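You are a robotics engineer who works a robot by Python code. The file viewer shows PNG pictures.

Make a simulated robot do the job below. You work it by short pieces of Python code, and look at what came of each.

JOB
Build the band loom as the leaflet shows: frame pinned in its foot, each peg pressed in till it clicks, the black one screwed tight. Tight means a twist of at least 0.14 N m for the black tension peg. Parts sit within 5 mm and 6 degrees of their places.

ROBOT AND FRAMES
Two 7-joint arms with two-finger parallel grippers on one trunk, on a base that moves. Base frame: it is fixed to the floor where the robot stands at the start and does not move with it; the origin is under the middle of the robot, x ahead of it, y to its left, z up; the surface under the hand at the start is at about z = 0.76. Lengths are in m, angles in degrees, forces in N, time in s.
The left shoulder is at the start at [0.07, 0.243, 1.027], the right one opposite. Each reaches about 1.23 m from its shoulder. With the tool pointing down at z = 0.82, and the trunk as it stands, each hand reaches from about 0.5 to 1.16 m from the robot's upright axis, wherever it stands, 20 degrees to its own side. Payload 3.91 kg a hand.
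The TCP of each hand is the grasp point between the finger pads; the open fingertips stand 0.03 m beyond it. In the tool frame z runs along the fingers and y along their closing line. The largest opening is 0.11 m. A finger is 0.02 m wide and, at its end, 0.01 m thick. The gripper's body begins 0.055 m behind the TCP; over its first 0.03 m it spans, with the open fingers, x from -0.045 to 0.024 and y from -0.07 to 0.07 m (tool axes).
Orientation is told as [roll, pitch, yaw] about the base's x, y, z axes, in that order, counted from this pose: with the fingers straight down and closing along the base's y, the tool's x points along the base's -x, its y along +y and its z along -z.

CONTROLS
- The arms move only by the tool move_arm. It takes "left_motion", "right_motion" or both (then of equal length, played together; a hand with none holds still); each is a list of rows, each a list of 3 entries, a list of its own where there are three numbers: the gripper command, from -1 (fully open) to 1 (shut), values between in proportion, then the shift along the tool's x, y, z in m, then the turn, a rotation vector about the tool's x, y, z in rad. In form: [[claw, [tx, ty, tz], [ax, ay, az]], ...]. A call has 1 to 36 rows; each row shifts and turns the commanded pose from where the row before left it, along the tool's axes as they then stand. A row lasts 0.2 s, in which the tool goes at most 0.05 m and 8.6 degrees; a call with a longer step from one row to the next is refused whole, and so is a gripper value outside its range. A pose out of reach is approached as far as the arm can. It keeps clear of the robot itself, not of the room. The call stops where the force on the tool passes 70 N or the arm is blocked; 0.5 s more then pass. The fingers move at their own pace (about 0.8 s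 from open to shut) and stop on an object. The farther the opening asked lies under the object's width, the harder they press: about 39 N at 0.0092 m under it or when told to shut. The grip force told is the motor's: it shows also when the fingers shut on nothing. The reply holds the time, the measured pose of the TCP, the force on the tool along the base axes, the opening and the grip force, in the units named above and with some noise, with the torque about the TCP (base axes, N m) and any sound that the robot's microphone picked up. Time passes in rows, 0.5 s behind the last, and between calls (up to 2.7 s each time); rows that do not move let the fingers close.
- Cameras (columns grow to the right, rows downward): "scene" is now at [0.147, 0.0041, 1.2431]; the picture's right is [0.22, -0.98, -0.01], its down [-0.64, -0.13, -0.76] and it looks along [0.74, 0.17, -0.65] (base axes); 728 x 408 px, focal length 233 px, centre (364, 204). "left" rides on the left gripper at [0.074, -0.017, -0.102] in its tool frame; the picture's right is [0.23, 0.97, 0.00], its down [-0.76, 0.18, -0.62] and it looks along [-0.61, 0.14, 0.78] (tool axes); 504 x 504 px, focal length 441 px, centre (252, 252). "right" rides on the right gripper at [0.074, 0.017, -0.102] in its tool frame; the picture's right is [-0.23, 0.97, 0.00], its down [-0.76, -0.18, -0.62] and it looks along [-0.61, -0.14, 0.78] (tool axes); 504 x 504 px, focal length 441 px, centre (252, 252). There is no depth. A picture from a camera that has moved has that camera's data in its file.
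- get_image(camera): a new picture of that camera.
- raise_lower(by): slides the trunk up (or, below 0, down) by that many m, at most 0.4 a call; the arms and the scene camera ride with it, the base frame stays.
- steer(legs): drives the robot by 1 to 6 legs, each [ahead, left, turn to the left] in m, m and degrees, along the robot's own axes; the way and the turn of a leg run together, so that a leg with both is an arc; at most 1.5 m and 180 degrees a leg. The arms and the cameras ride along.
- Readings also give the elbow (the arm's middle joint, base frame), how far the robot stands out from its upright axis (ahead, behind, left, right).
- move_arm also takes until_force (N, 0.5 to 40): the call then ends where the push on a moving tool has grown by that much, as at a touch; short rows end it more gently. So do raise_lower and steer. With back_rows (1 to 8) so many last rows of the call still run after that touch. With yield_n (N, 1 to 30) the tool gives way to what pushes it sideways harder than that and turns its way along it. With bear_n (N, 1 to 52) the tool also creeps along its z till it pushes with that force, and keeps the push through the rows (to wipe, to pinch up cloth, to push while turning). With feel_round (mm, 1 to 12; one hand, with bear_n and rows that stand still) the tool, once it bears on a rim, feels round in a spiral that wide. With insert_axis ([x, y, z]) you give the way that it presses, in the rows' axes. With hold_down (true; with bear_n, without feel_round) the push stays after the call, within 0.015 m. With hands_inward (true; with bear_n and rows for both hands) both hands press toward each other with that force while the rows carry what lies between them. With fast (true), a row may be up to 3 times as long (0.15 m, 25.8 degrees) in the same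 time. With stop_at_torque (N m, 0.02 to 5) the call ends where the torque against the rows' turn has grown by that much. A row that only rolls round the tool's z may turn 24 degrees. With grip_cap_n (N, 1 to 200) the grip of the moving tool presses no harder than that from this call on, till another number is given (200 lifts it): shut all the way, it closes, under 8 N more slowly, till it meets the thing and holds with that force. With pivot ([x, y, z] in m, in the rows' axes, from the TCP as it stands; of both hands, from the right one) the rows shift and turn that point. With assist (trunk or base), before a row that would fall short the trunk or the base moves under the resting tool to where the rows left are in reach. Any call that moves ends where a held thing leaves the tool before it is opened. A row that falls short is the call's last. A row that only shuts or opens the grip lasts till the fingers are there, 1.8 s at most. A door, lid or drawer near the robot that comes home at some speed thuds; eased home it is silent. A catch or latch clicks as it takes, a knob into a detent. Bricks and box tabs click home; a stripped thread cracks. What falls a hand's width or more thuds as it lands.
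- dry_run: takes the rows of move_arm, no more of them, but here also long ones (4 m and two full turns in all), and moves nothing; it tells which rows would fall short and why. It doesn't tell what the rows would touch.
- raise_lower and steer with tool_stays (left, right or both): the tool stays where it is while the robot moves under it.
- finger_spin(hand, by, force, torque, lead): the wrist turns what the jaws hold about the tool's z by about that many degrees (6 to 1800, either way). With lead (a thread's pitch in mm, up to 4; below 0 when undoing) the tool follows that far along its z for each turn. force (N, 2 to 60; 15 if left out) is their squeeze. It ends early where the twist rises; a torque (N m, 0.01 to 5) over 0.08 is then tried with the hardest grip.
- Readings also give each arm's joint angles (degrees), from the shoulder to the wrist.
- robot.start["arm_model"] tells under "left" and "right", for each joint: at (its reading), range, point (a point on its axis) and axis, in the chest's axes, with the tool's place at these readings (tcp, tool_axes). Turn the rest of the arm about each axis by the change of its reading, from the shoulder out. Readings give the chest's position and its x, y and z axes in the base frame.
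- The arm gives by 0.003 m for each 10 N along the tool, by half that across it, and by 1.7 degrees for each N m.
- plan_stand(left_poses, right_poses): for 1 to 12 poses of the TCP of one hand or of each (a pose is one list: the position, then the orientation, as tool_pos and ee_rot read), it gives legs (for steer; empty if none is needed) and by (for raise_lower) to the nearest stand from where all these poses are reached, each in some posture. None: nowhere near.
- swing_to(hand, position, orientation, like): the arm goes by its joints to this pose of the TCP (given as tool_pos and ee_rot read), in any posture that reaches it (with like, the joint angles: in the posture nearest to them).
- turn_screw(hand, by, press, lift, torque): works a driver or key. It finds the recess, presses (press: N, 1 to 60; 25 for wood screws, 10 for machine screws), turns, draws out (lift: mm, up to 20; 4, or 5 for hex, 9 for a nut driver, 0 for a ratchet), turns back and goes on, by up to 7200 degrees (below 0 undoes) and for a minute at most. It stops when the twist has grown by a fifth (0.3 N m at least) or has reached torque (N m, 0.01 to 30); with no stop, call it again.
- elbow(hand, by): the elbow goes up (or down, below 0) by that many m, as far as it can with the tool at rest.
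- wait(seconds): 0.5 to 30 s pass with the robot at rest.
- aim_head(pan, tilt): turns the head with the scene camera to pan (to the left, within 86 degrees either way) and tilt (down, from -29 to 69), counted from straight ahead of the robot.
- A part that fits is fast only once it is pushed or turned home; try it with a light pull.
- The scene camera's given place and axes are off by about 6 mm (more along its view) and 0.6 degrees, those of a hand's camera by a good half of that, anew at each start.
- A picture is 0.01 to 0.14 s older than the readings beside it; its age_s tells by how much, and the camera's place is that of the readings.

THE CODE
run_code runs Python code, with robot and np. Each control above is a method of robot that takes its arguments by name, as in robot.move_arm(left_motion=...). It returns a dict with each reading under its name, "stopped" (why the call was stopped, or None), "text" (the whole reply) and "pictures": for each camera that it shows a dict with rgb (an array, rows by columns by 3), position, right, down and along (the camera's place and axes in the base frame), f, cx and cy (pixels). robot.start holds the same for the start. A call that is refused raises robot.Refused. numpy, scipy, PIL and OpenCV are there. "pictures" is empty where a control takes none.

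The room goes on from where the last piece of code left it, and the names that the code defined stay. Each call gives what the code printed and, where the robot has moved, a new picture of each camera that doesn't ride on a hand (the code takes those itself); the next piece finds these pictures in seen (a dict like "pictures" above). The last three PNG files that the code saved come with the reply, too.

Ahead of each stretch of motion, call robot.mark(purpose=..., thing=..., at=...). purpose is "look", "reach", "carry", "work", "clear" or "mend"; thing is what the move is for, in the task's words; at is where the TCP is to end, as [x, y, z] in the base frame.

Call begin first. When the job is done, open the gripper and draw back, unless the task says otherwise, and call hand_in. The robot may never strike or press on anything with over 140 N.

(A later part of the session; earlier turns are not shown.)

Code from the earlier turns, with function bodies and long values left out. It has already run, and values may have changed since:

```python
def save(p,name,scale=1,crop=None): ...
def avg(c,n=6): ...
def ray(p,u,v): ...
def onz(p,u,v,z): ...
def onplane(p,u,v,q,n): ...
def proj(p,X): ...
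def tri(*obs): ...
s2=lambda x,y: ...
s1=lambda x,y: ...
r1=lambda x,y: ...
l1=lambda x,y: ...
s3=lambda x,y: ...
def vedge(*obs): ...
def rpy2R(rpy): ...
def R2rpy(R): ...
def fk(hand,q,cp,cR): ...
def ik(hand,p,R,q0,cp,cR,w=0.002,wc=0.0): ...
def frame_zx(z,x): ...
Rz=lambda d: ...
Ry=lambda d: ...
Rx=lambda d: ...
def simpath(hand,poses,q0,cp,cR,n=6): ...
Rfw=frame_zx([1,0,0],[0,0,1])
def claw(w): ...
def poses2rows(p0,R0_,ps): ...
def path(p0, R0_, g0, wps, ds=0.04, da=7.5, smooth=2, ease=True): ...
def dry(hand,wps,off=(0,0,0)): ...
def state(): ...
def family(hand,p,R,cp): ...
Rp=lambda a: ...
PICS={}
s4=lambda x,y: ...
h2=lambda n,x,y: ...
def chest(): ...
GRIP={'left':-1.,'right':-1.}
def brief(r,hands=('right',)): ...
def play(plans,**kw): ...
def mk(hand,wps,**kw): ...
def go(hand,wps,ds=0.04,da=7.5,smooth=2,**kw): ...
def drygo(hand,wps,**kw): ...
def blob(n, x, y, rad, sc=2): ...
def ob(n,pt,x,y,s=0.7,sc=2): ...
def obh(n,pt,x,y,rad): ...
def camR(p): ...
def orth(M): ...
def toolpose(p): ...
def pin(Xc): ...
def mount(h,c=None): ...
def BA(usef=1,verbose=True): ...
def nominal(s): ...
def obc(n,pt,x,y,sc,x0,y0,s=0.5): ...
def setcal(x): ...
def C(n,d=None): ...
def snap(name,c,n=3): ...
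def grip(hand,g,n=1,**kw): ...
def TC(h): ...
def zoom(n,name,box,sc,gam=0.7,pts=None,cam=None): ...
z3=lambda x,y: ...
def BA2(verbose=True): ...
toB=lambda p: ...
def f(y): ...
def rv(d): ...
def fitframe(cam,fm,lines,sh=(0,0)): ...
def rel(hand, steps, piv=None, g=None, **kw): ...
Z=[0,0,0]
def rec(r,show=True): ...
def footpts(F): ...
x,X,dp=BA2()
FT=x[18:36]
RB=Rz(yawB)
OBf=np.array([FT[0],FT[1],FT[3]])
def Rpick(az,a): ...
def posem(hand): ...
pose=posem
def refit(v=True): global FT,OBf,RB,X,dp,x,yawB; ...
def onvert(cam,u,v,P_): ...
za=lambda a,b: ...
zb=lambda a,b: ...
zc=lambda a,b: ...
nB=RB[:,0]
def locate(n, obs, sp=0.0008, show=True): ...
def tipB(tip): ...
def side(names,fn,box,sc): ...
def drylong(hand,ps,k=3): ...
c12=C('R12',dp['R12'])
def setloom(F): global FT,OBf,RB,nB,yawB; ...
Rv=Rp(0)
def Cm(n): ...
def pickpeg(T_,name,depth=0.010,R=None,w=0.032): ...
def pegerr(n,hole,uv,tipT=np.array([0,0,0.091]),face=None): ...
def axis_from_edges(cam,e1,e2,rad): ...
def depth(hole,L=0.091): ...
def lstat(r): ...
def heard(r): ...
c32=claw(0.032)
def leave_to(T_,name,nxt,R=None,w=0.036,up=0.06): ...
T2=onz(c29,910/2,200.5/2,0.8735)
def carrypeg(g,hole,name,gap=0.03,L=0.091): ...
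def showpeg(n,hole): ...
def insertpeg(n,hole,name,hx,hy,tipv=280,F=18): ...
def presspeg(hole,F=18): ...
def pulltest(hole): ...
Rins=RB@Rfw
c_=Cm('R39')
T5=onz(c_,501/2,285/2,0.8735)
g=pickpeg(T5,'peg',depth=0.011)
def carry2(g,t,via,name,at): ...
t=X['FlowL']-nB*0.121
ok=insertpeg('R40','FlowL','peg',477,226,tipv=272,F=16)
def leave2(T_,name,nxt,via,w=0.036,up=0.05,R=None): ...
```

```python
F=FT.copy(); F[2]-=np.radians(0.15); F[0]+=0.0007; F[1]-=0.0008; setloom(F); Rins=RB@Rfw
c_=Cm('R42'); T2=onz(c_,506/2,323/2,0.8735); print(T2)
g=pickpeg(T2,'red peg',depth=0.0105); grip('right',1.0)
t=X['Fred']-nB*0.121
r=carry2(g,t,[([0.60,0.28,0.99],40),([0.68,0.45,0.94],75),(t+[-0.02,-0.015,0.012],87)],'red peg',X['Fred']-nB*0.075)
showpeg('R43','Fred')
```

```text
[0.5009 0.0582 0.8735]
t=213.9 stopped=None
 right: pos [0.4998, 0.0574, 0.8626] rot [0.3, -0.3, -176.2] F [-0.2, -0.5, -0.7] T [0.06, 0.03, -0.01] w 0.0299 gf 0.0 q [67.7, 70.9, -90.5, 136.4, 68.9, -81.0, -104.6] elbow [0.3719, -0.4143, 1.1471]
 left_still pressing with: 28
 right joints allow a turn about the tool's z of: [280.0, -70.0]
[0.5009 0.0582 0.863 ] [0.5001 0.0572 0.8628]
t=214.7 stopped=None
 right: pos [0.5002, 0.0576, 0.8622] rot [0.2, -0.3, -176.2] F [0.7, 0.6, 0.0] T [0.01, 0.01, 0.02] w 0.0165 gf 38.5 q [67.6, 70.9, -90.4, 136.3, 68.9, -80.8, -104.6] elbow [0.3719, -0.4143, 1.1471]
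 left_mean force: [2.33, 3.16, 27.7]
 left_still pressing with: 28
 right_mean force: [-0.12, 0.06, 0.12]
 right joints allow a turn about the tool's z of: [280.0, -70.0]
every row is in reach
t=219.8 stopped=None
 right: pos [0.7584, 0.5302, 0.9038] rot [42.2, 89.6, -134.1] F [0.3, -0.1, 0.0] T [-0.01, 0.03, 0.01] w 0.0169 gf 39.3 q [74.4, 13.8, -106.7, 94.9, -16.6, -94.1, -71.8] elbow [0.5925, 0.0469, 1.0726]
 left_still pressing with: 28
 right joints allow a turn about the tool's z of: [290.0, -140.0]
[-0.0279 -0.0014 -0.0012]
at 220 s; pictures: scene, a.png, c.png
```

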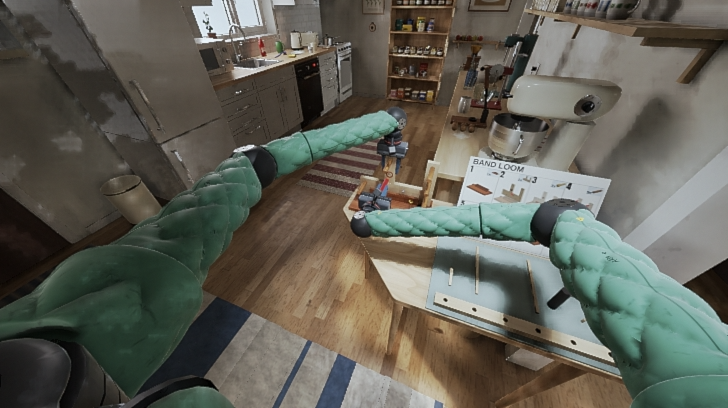

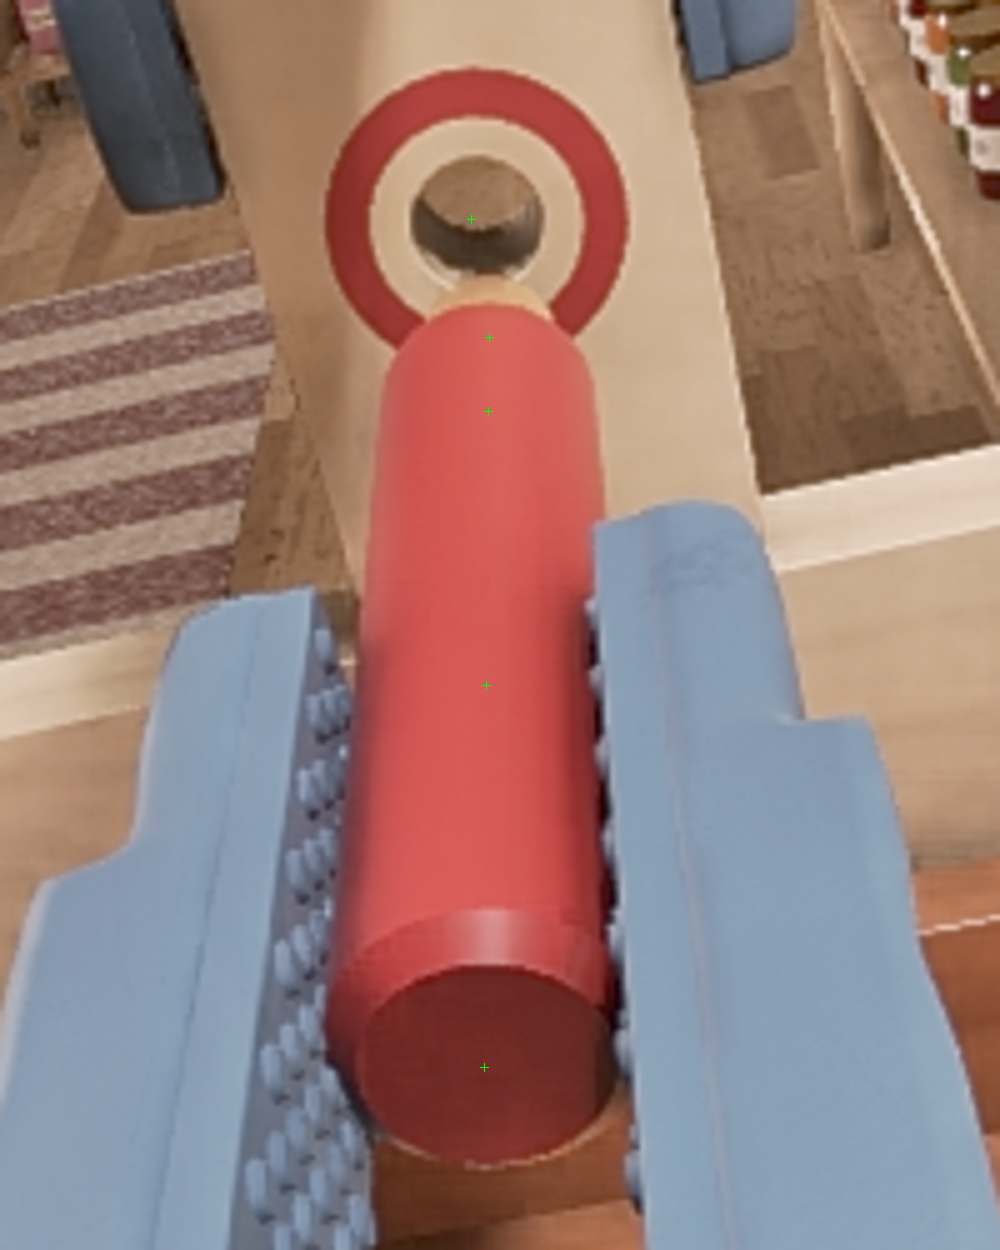

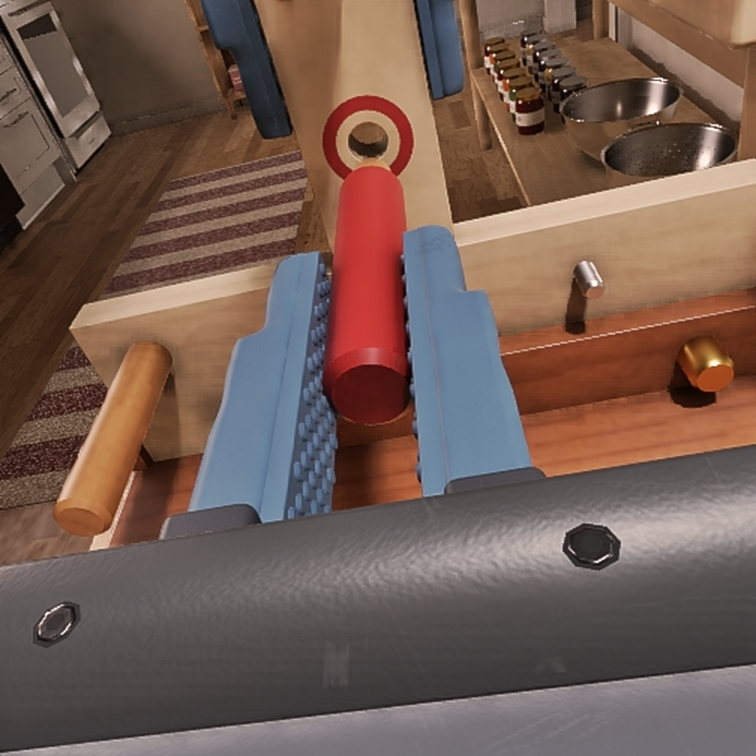

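```python
ok=insertpeg('R43','Fred','red peg',478,220,tipv=277,F=16); print(ok)
snap('R44','right',4); save(PICS['R44'],'b.png',2)
TB=np.array([0.6117,-0.0807,0.8525])
if ok and pulltest('Fred'):
    r=leave2(TB,'red peg','black tension peg',[([0.69,0.44,0.93],78),([0.65,0.18,0.97],35)],w=0.046,up=0.06)
    snap('R45','right',4); zoom('R45','a.png',(0,0,504,504),2,pts=[TB,TB-[0,0,0.085]])
```

```text
hole seen - model [ 0.     -0.0006 -0.0002] hole - tip [0.0279 0.001  0.0004] axis [-0.2524 -0.2951]
t=222.1 stopped=None
 right: pos [0.7899, 0.5342, 0.9036] rot [47.1, 89.9, -128.7] F [-3.6, -0.9, -1.7] T [0.01, 0.15, -0.02] w 0.0169 gf 39.7 q [75.1, 13.6, -106.7, 91.2, -16.2, -90.3, -70.7] elbow [0.5951, 0.0478, 1.0765]
 left_still pressing with: 28
 right joints allow a turn about the tool's z of: [290.0, -130.0]
[ 0.0041  0.0002 -0.0011]
t=224.6 stopped=stopped in row 10 (right hand): the force on the tool changed by as much as was asked; the commanded pose now lies on the row's line, as far along as the tool got
 right: pos [0.8004, 0.5352, 0.9045] rot [173.2, 89.7, -2.6] F [-2.6, -2.8, 1.2] T [-0.03, -0.03, -0.08] w 0.0168 gf 38.8 q [74.9, 13.4, -106.4, 89.7, -16.6, -89.2, -70.6] elbow [0.595, 0.0499, 1.0796]
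 left_still pressing with: 28
 right joints allow a turn about the tool's z of: [290.0, -130.0]
 heard: snap
 stopped in row 10 (right hand): the force on the tool changed by as much as was asked; the commanded pose now lies on the row's line, as far along as the tool got
[ 0.0149  0.0004 -0.0001]
  left [3.9, 0.7, 30.7] [0.19, -0.12, 0.14] [0.8829, 0.5395, 0.9418] [0.0, -0.5, 4.2]
True
t=225.4 stopped=None
 right: pos [0.8, 0.5347, 0.9049] rot [144.0, 89.9, -31.5] F [3.9, 2.2, -1.7] T [-0.05, 0.06, 0.09] w 0.0168 gf 39.1 q [75.0, 13.6, -106.3, 90.1, -16.5, -89.0, -70.7] elbow [0.5944, 0.0492, 1.0808]
 left_mean force: [1.01, -0.53, 29.31]
 left_still pressing with: 28
 right_mean force: [4.02, 1.76, -1.29]
 right joints allow a turn about the tool's z of: [290.0, -130.0]
  left [1.5, 0.1, 27.4] [0.27, -0.3, 0.19] [0.8824, 0.5394, 0.9419] [-0.1, -0.7, 4.4]
pull [4.02, 1.76, -1.29] 0.014869873146365658 0.014695624710721096
t=226.5 stopped=None
 right: pos [0.7992, 0.5337, 0.9044] rot [45.6, 89.8, -130.0] F [1.1, -0.6, 0.1] T [0.01, -0.04, 0.0] w 0.0319 gf 0.1 q [75.0, 13.7, -106.3, 90.2, -16.3, -88.9, -70.8] elbow [0.5947, 0.0482, 1.0828]
 left_mean force: [3.54, -0.09, 27.93]
 left_still pressing with: 28
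 right_mean force: [0.38, -0.03, -0.66]
 right joints allow a turn about the tool's z of: [290.0, -130.0]
every row is in reach
t=231.6 stopped=None
 right: pos [0.6062, -0.0795, 0.911] rot [-0.1, 0.6, -176.2] F [0.2, 1.3, 0.2] T [0.01, 0.04, 0.01] w 0.0457 gf 0.0 q [77.6, 81.5, -92.2, 124.6, 79.3, -78.6, -127.5] elbow [0.2916, -0.4658, 1.2022]
 left_still pressing with: 28
 right joints allow a turn about the tool's z of: [300.0, -40.0]
at 232 s; pictures: scene, b.png, a.png
```

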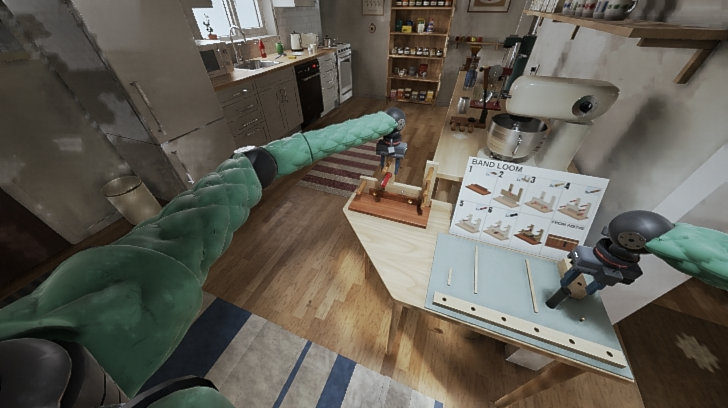

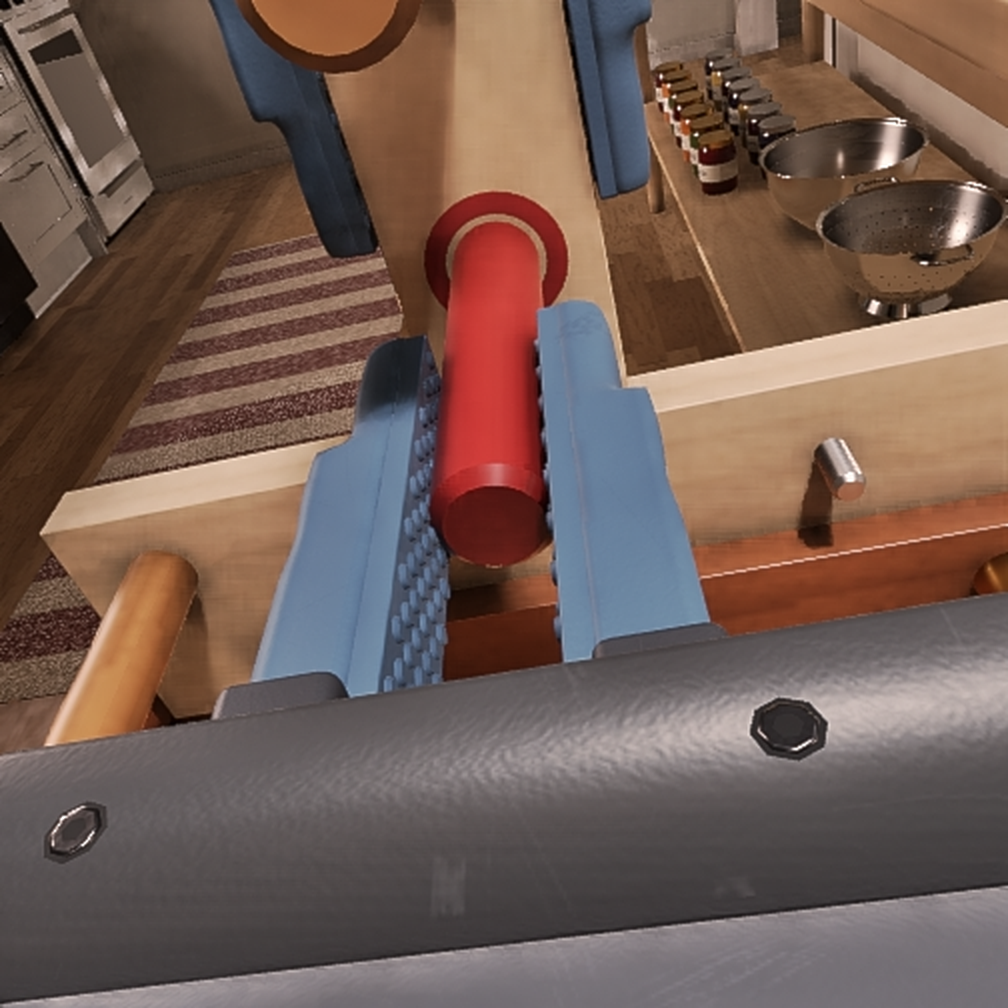

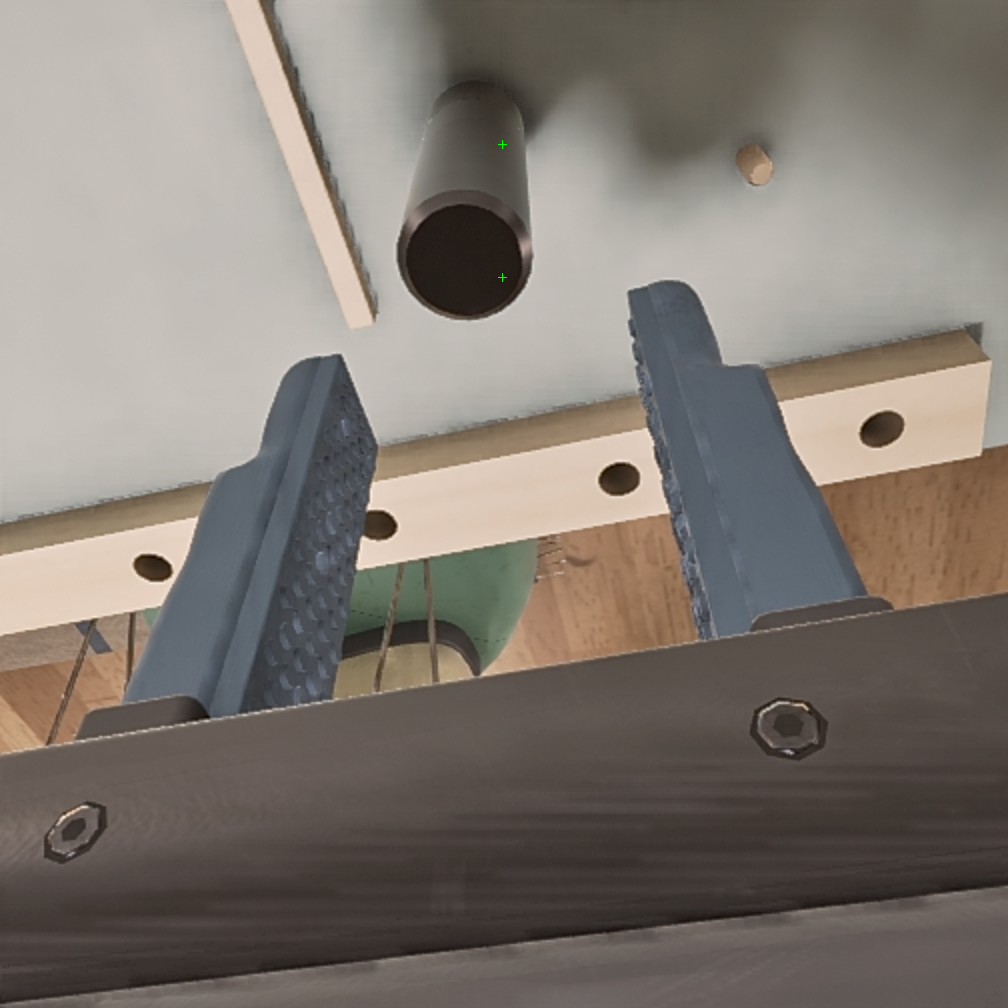

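```python
c45=Cm('R45'); print(tri((c45,465/2,260/2),(c12,441.7,160.8)))
S_tip=tri((Cm('R44'),425,245),(Cm('R43'),594/1.5,291/1.5),(Cm('R38'),35/1.5,297/1.5),(Cm('R37'),97/1.5,232/1.5)); print(S_tip,toB(S_tip[0]),toB(onplane(Cm('R44'),831/2,452/2,X['Fred'],nB)))
snap('S5','scene',10)
def boxov(n,hand,fn,box,sc,P=None):
    tp,R=P or pose(hand)
    pts=[tp+R@[a,b,c] for a in (-0.045,0.024) for b in (-0.06,0.06) for c in (-0.055,-0.085)]+[tp+R@[0,0,0.03],tp+R@[0,0,-0.19]]
    zoom(n,fn,box,sc,pts=pts,cam=PICS[n])
boxov('S5','right','a.png',(545,195,685,315),9); boxov('S5','left','b.png',(360,95,430,190),11)
boxov('S0','left','c.png',(160,0,280,135),8,P=toolpose(PICS['L0']))
```

```text
(array([ 0.6149, -0.0743,  0.8514]), [0.0006, 0.0006])
(array([0.8648, 0.4715, 0.8397]), [0.0001, 0.0003, 0.0007, 0.0009]) [-0.0043 -0.0402  0.0573] [ 0.0123 -0.0407  0.0561]
at 232 s; pictures: a.png, b.png, c.png
```

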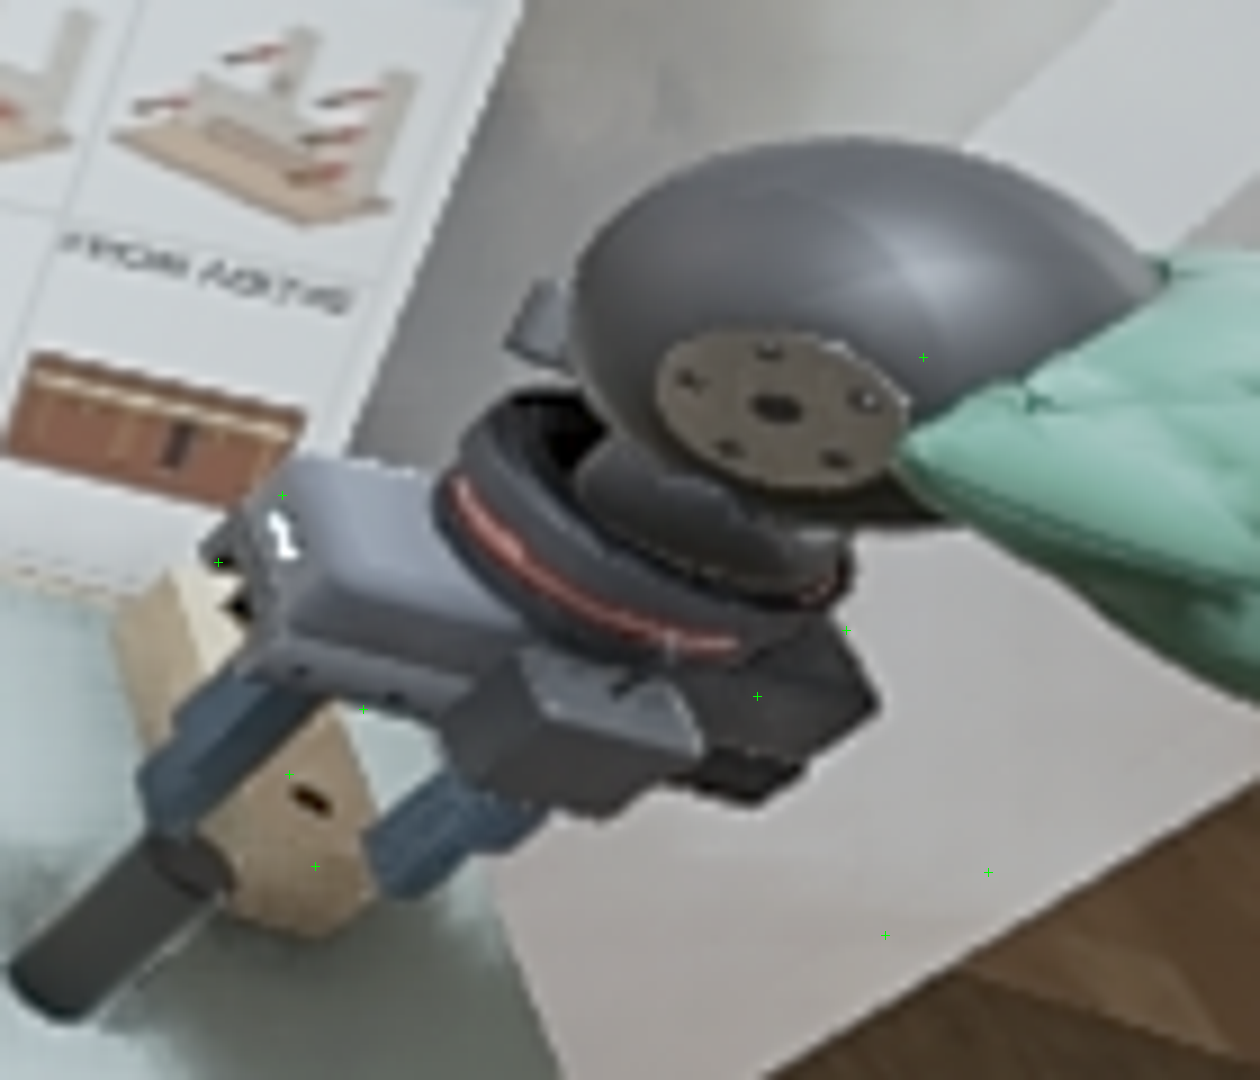

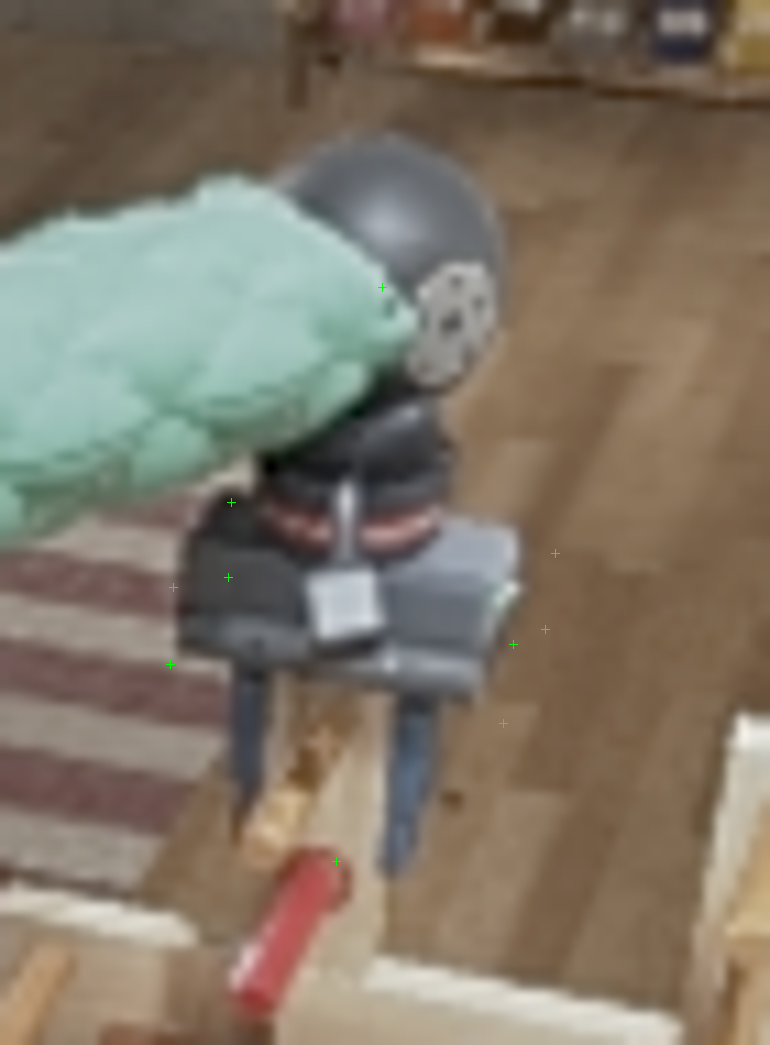

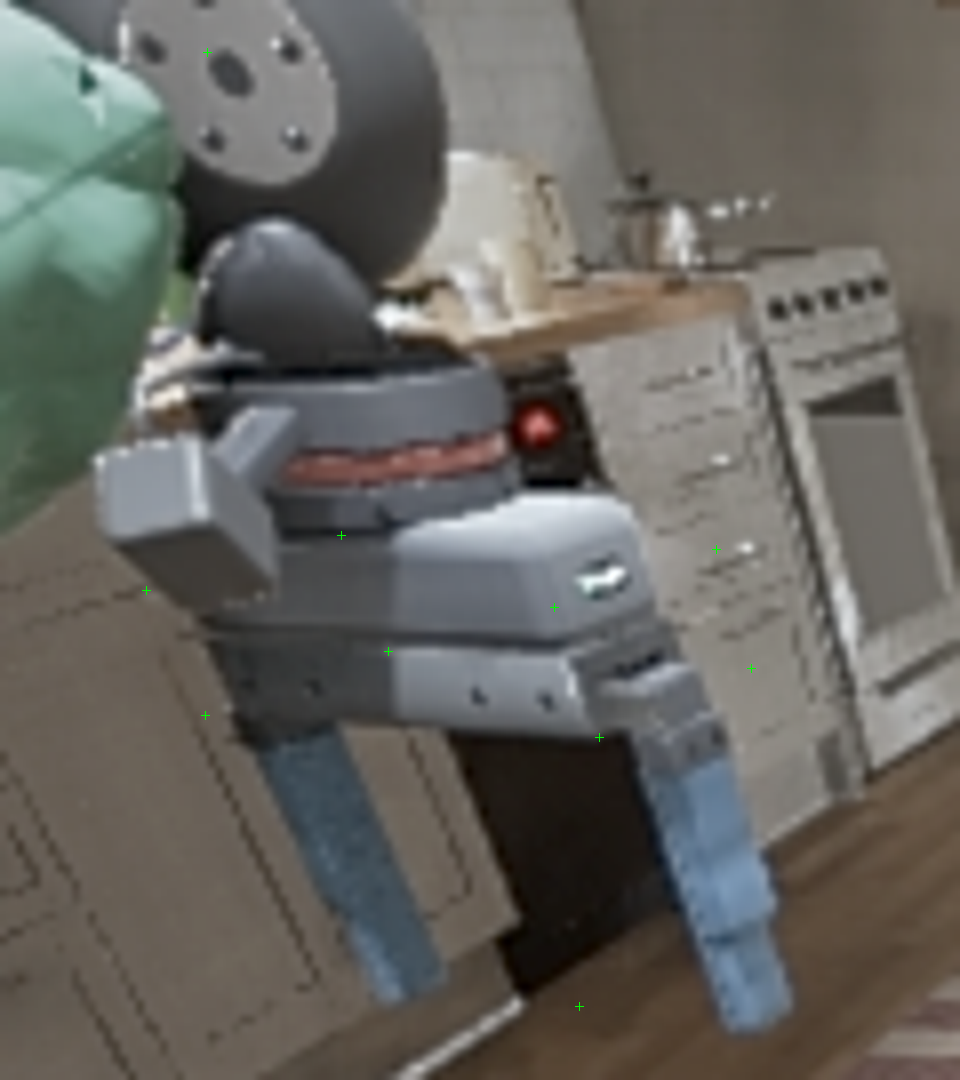

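```python
TB=onz(c45,465/2,260/2,0.8516); print(TB)
g=pickpeg(TB,'black tension peg',depth=0.006,w=0.041)
AXB=[np.array([0,0,z]) for z in (-0.006,0.03,0.078)]
snap('R46','right',4); zoom('R46','a.png',(130,60,370,340),4,gam=0.5,pts=AXB+[np.array([0.0125,0,0.078])],cam=TC('right'))
```

```text
[ 0.6156 -0.0747  0.8516]
t=233.2 stopped=None
 right: pos [0.6168, -0.0752, 0.8456] rot [0.0, -0.1, -175.7] F [0.1, -0.6, -0.3] T [-0.01, 0.01, -0.01] w 0.0371 gf 0.1 q [75.8, 78.5, -97.3, 120.8, 75.9, -73.3, -127.6] elbow [0.3179, -0.4474, 1.1864]
 left_still pressing with: 28
 right joints allow a turn about the tool's z of: [300.0, -40.0]
[ 0.6156 -0.0747  0.8456] [ 0.6159 -0.0749  0.8457]
at 233 s; pictures: scene, a.png
```

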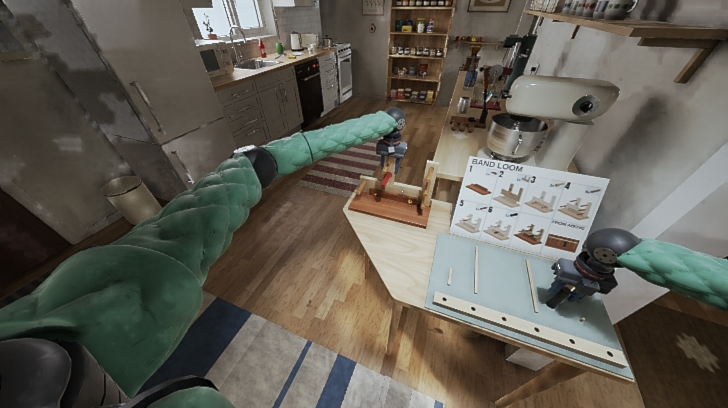

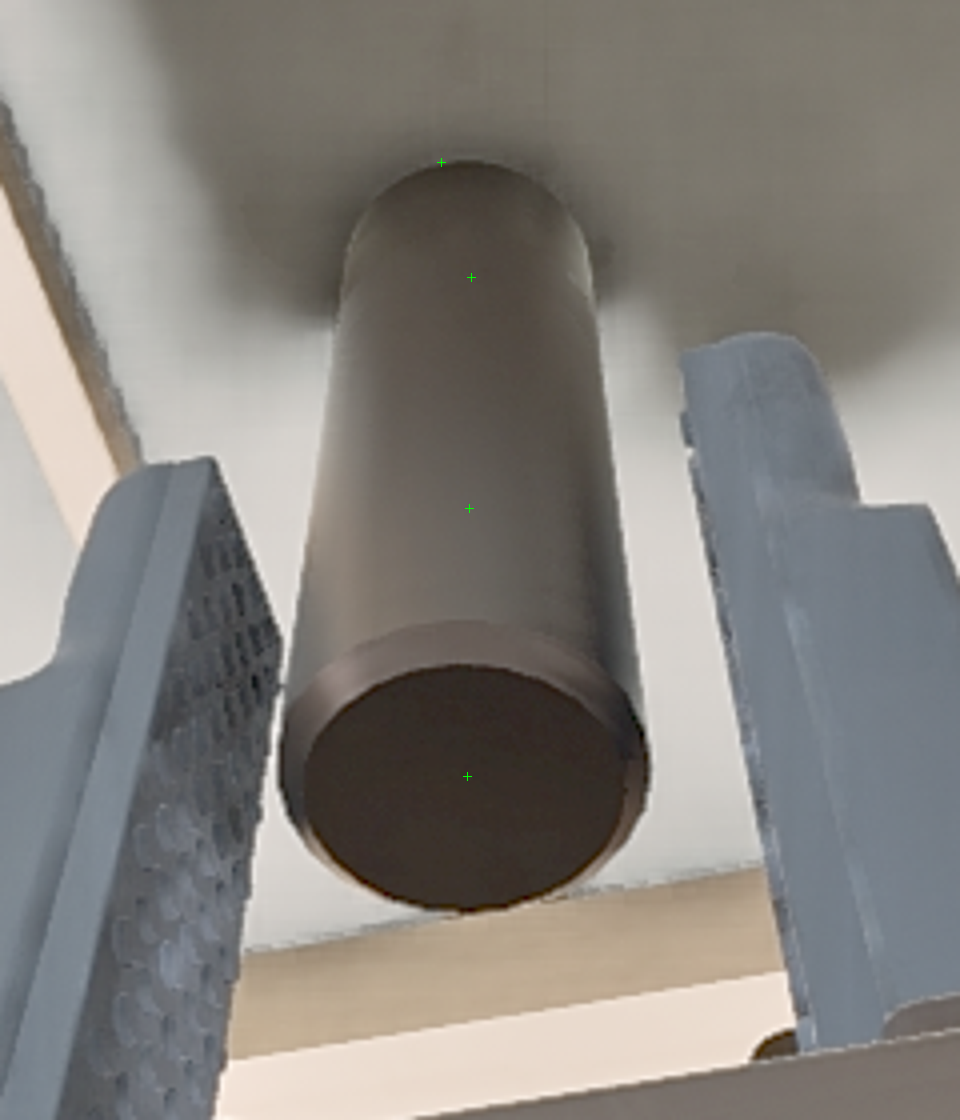

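```python
rel('right',[([-0.0008,0.0002,0],Z,1,claw(0.033)),(Z,Z,1,claw(0.030)),(Z,Z,1,1.0)])
snap('R47','right',4)
X['stud']=OBf+RB@[0.0123,-0.0404,0.057]; X['studtip']=X['stud']-0.017*nB
Rroll=lambda a:Rins@Rz(a)
t=X['studtip']-nB*(0.078+0.045)
wr=[(g+[0,0,0.03],Rv,1,2.5),(g+[0.0,0.04,0.11],Rp(5)@Rz(-5),1),([0.63,0.2,0.97],Rp(45)@Rz(-40),1),([0.665,0.40,0.89],Rp(80)@Rz(-78),1),(t+[-0.025,-0.008,0.01],Rp(88)@Rz(-88),1),(t,Rroll(-90),1,2.5)]
ps=mk('right',wr); print(len(ps),t)
if drylong('right',ps,2):
    robot.mark(purpose='carry',thing='black tension peg',at=(X['stud']-nB*0.085).tolist())
    play({'right':ps})
    snap('R48','right',4); tp,R=pose('right')
    zoom('R48','a.png',(150,30,350,290),5,gam=0.55,pts=AXB+[R.T@(X[k]-tp) for k in ('stud','studtip')]+[np.array([0.0127,0.003,0.078])],cam=TC('right')); save(PICS['R48'],'c.png',1.5); print(depth('studtip',0.078))
```

```text
t=234.1 stopped=None
 right: pos [0.6149, -0.0742, 0.8459] rot [-0.1, -0.2, -175.7] F [-0.9, -0.7, 0.3] T [0.0, 0.02, 0.02] w 0.0242 gf 38.9 q [75.7, 78.5, -97.2, 120.9, 76.1, -73.3, -127.6] elbow [0.3167, -0.4499, 1.1891]
 left_mean force: [2.23, 3.09, 27.79]
 left_still pressing with: 28
 right_mean force: [0.07, 0.2, -0.31]
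 right joints allow a turn about the tool's z of: [300.0, -40.0]
24 [0.7417 0.4623 0.8394]
every row is in reach
t=239.9 stopped=None
 right: pos [0.7446, 0.4623, 0.8381] rot [89.7, 0.0, -86.2] F [-0.1, 0.2, 0.3] T [-0.01, 0.02, 0.02] w 0.0242 gf 38.9 q [81.7, 13.8, -124.6, 97.6, -10.2, -97.7, -145.2] elbow [0.6041, 0.0455, 1.1307]
 left_still pressing with: 28
 right joints allow a turn about the tool's z of: [360.0, -50.0]
[-0.0416 -0.0005 -0.0023]
at 240 s; pictures: scene, a.png, c.png
```

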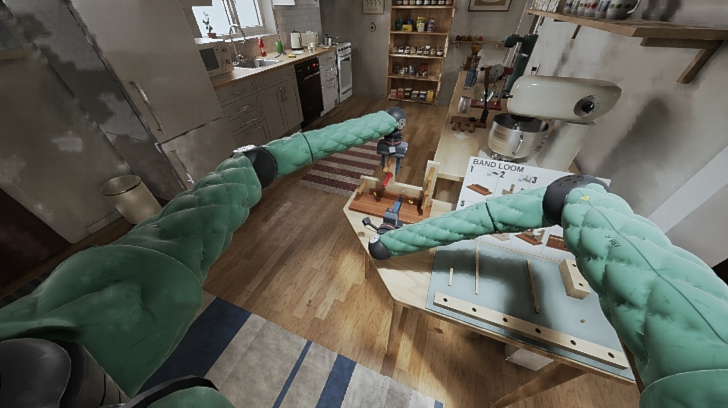

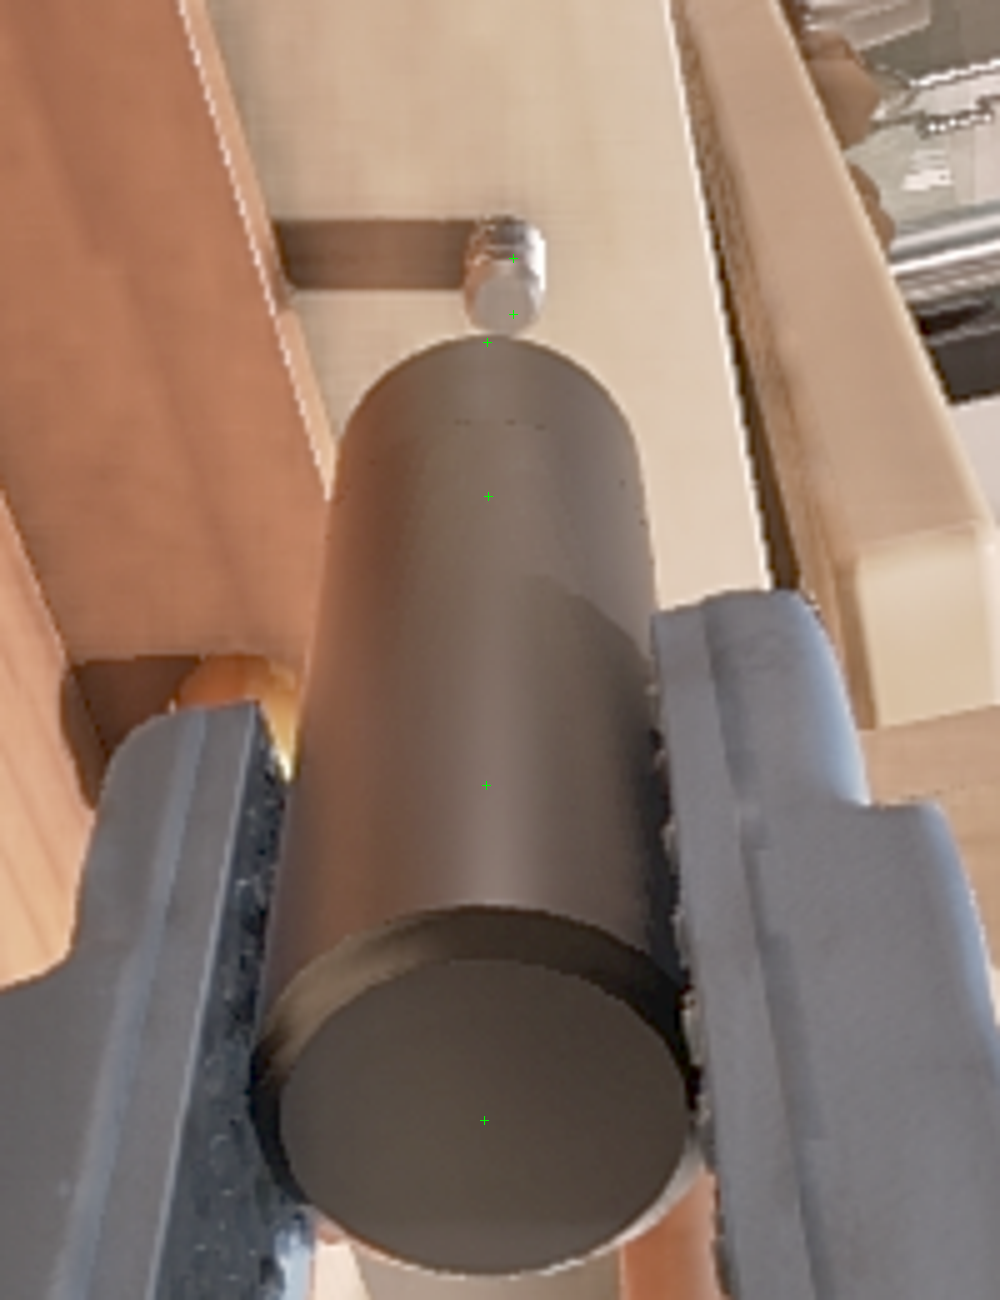

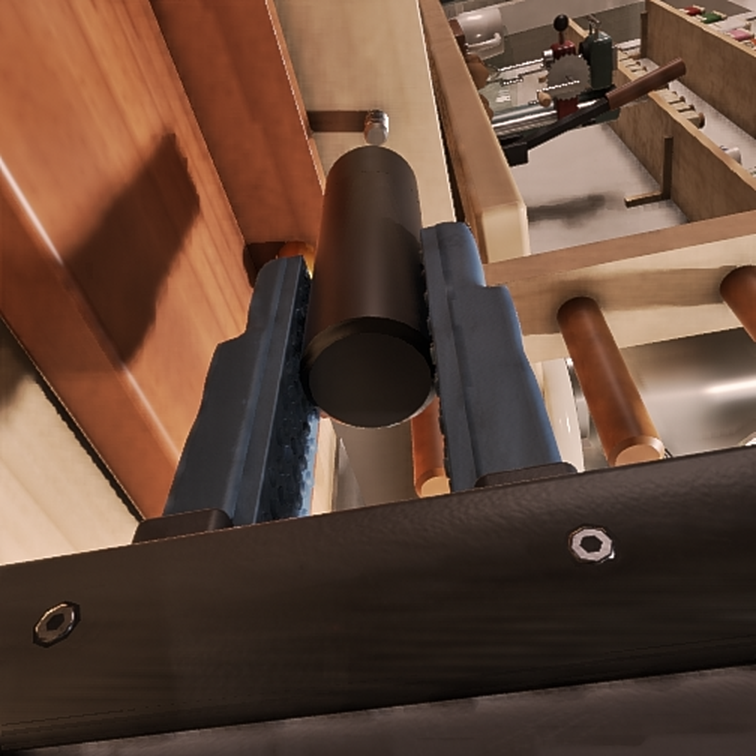

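```python
tipK=np.array([0.0003,0.0,0.078])
e,ax=pegerr('R48','studtip',(150+503/5,30+303/5),tipK)
robot.mark(purpose='work',thing='black tension peg',at=(X['stud']-nB*0.078).tolist())
r=rel('right',[([e[0]-0.007,e[1],e[2]],[0,ax[2],-ax[1]],5),([0.024,0,0],Z,10)],piv=tipK,until_force=4); print(depth('studtip',0.078))
snap('L31','left',4); side(['L30','L31'],'b.png',(30,0,190,100),4.5)
```

```text
hole seen - model [-0.      0.0014 -0.0007] hole - tip [0.0416 0.0015 0.0015] axis [-0.1818 -0.3586]
t=243.8 stopped=stopped in row 15 (right hand): the force on the tool changed by as much as was asked; the commanded pose now lies on the row's line, as far along as the tool got
 right: pos [0.7971, 0.4666, 0.8384] rot [90.0, 0.0, -86.1] F [0.9, 0.7, -2.8] T [-0.04, 0.08, -0.02] w 0.0242 gf 38.9 q [82.4, 13.3, -124.5, 91.7, -9.5, -92.0, -144.2] elbow [0.6065, 0.0479, 1.1389]
 left_still pressing with: 28
 right joints allow a turn about the tool's z of: [360.0, -40.0]
 stopped in row 15 (right hand): the force on the tool changed by as much as was asked; the commanded pose now lies on the row's line, as far along as the tool got
[ 0.0117 -0.0004 -0.0009]
at 244 s; pictures: scene, b.png
```

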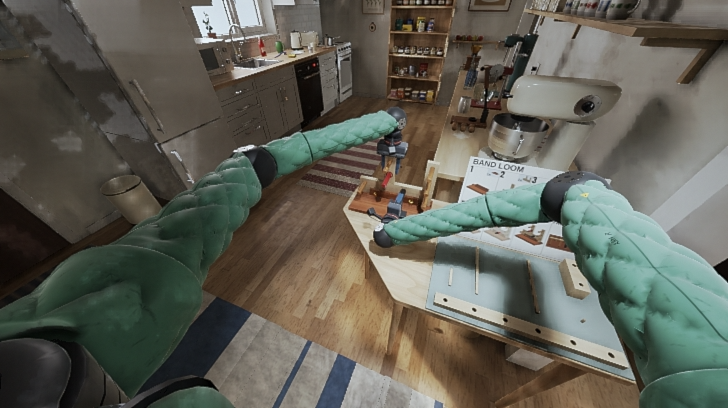

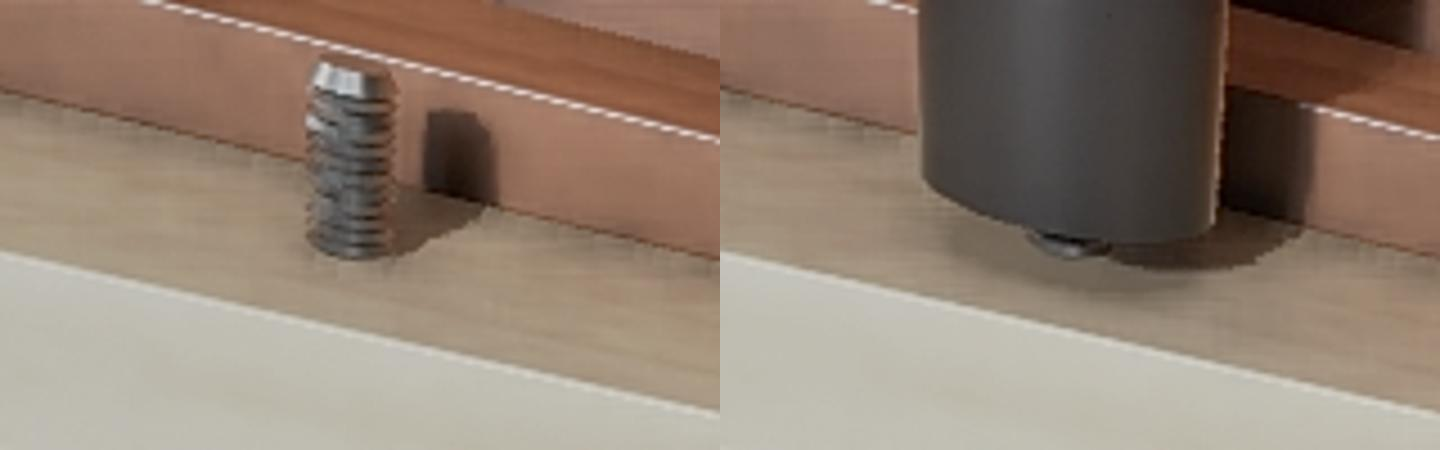

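```python
def raw(rows,**kw):
    r=robot.move_arm(right_motion=rows,**kw); rec(r,False); GRIP['right']=rows[-1][0]; brief(r); return r
def rollrows(deg,g,step=20):
    n=int(np.ceil(abs(deg)/step)); return [[g,[0,0,0],[0,0,float(np.radians(deg/n))]] for _ in range(n)]
def rollnow():
    R=pose('right')[1]; M=Rins.T@R; return np.degrees(np.arctan2(M[1,0],M[0,0]))
pr,Rr=pose('right')
rows=[[1.0,(Rr.T@[0,0,-0.0006]).tolist(),[0,0,0]]]+rollrows(180,1.0,15)
print(robot.dry_run(right_motion=rows)['text'])
r=raw(rows,bear_n=4,stop_at_torque=0.15); print(depth('studtip',0.078),rollnow())
snap('L32','left',4); side(['L31','L32'],'b.png',(30,0,190,100),4.5); save(snap('R49','right'),'a.png',1.5)
```

```text
every row is in reach
t=246.9 stopped=None
 right: pos [0.7999, 0.4661, 0.8383] rot [-90.4, 0.4, 94.1] F [-5.9, -3.0, 0.4] T [-0.02, 0.05, 0.04] w 0.0242 gf 39.0 q [44.2, 18.9, -72.4, 91.2, -43.5, -73.3, -0.2] elbow [0.4694, -0.0275, 0.8632]
 left_still pressing with: 28
 right joints allow a turn about the tool's z of: [200.0, -220.0]
[ 0.0127 -0.0002 -0.0009] 89.72015020679692
at 247 s; pictures: scene, b.png, a.png
```

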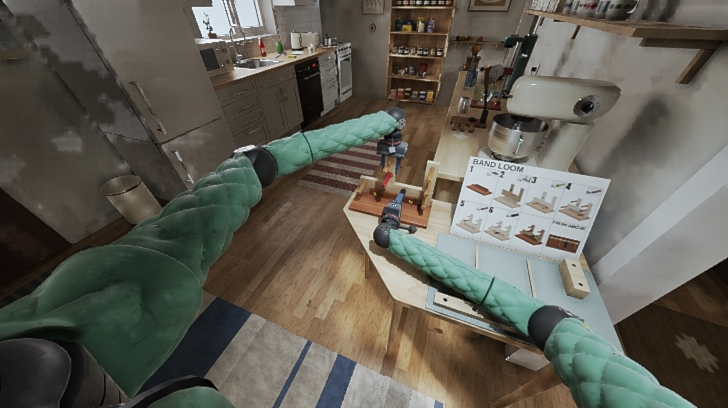

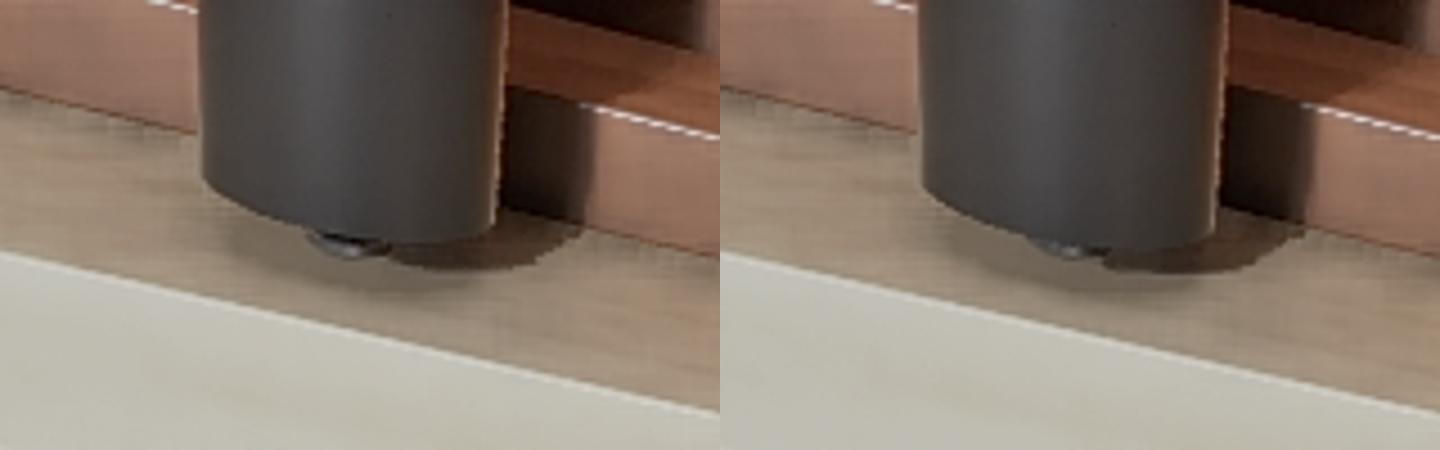

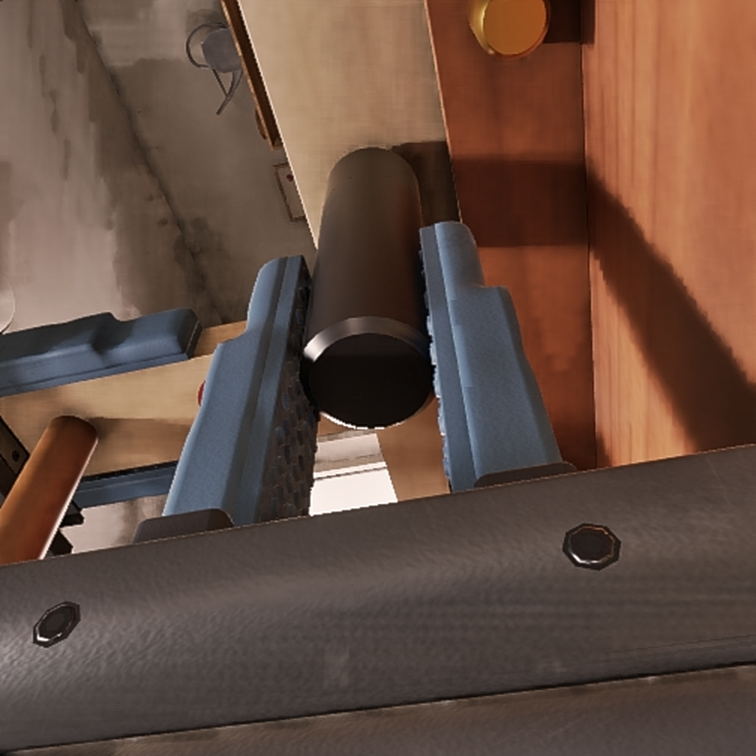

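```python
c36=claw(0.036)
rows=[[1.0,[0,0,-0.0012],[0,0,0]],[c36,[0,0,0],[0,0,0]]]+rollrows(-170,c36,20)
print(robot.dry_run(right_motion=rows)['text'])
r=raw(rows); print(depth('studtip',0.078),rollnow(),np.degrees(RB.T@pose('right')[1][:,2]))
snap('R50','right',4)
zoom('R50','a.png',(150,30,350,290),4,gam=0.55,pts=AXB+[np.array([0.0127,0.003,0.078])],cam=TC('right'))
```

```text
every row is in reach
t=249.9 stopped=None
 right: pos [0.7992, 0.4668, 0.8383] rot [90.7, 9.6, -85.9] F [-0.2, 0.4, 0.5] T [-0.01, -0.03, 0.02] w 0.0362 gf 0.0 q [76.4, 16.6, -116.3, 91.3, -16.7, -90.5, -141.3] elbow [0.596, 0.0186, 1.0879]
 left_still pressing with: 28
 right joints allow a turn about the tool's z of: [360.0, -50.0]
[ 0.0122  0.     -0.0003] -80.5258473072815 [57.2916 -0.1438  0.6799]
at 250 s; pictures: scene, a.png
```

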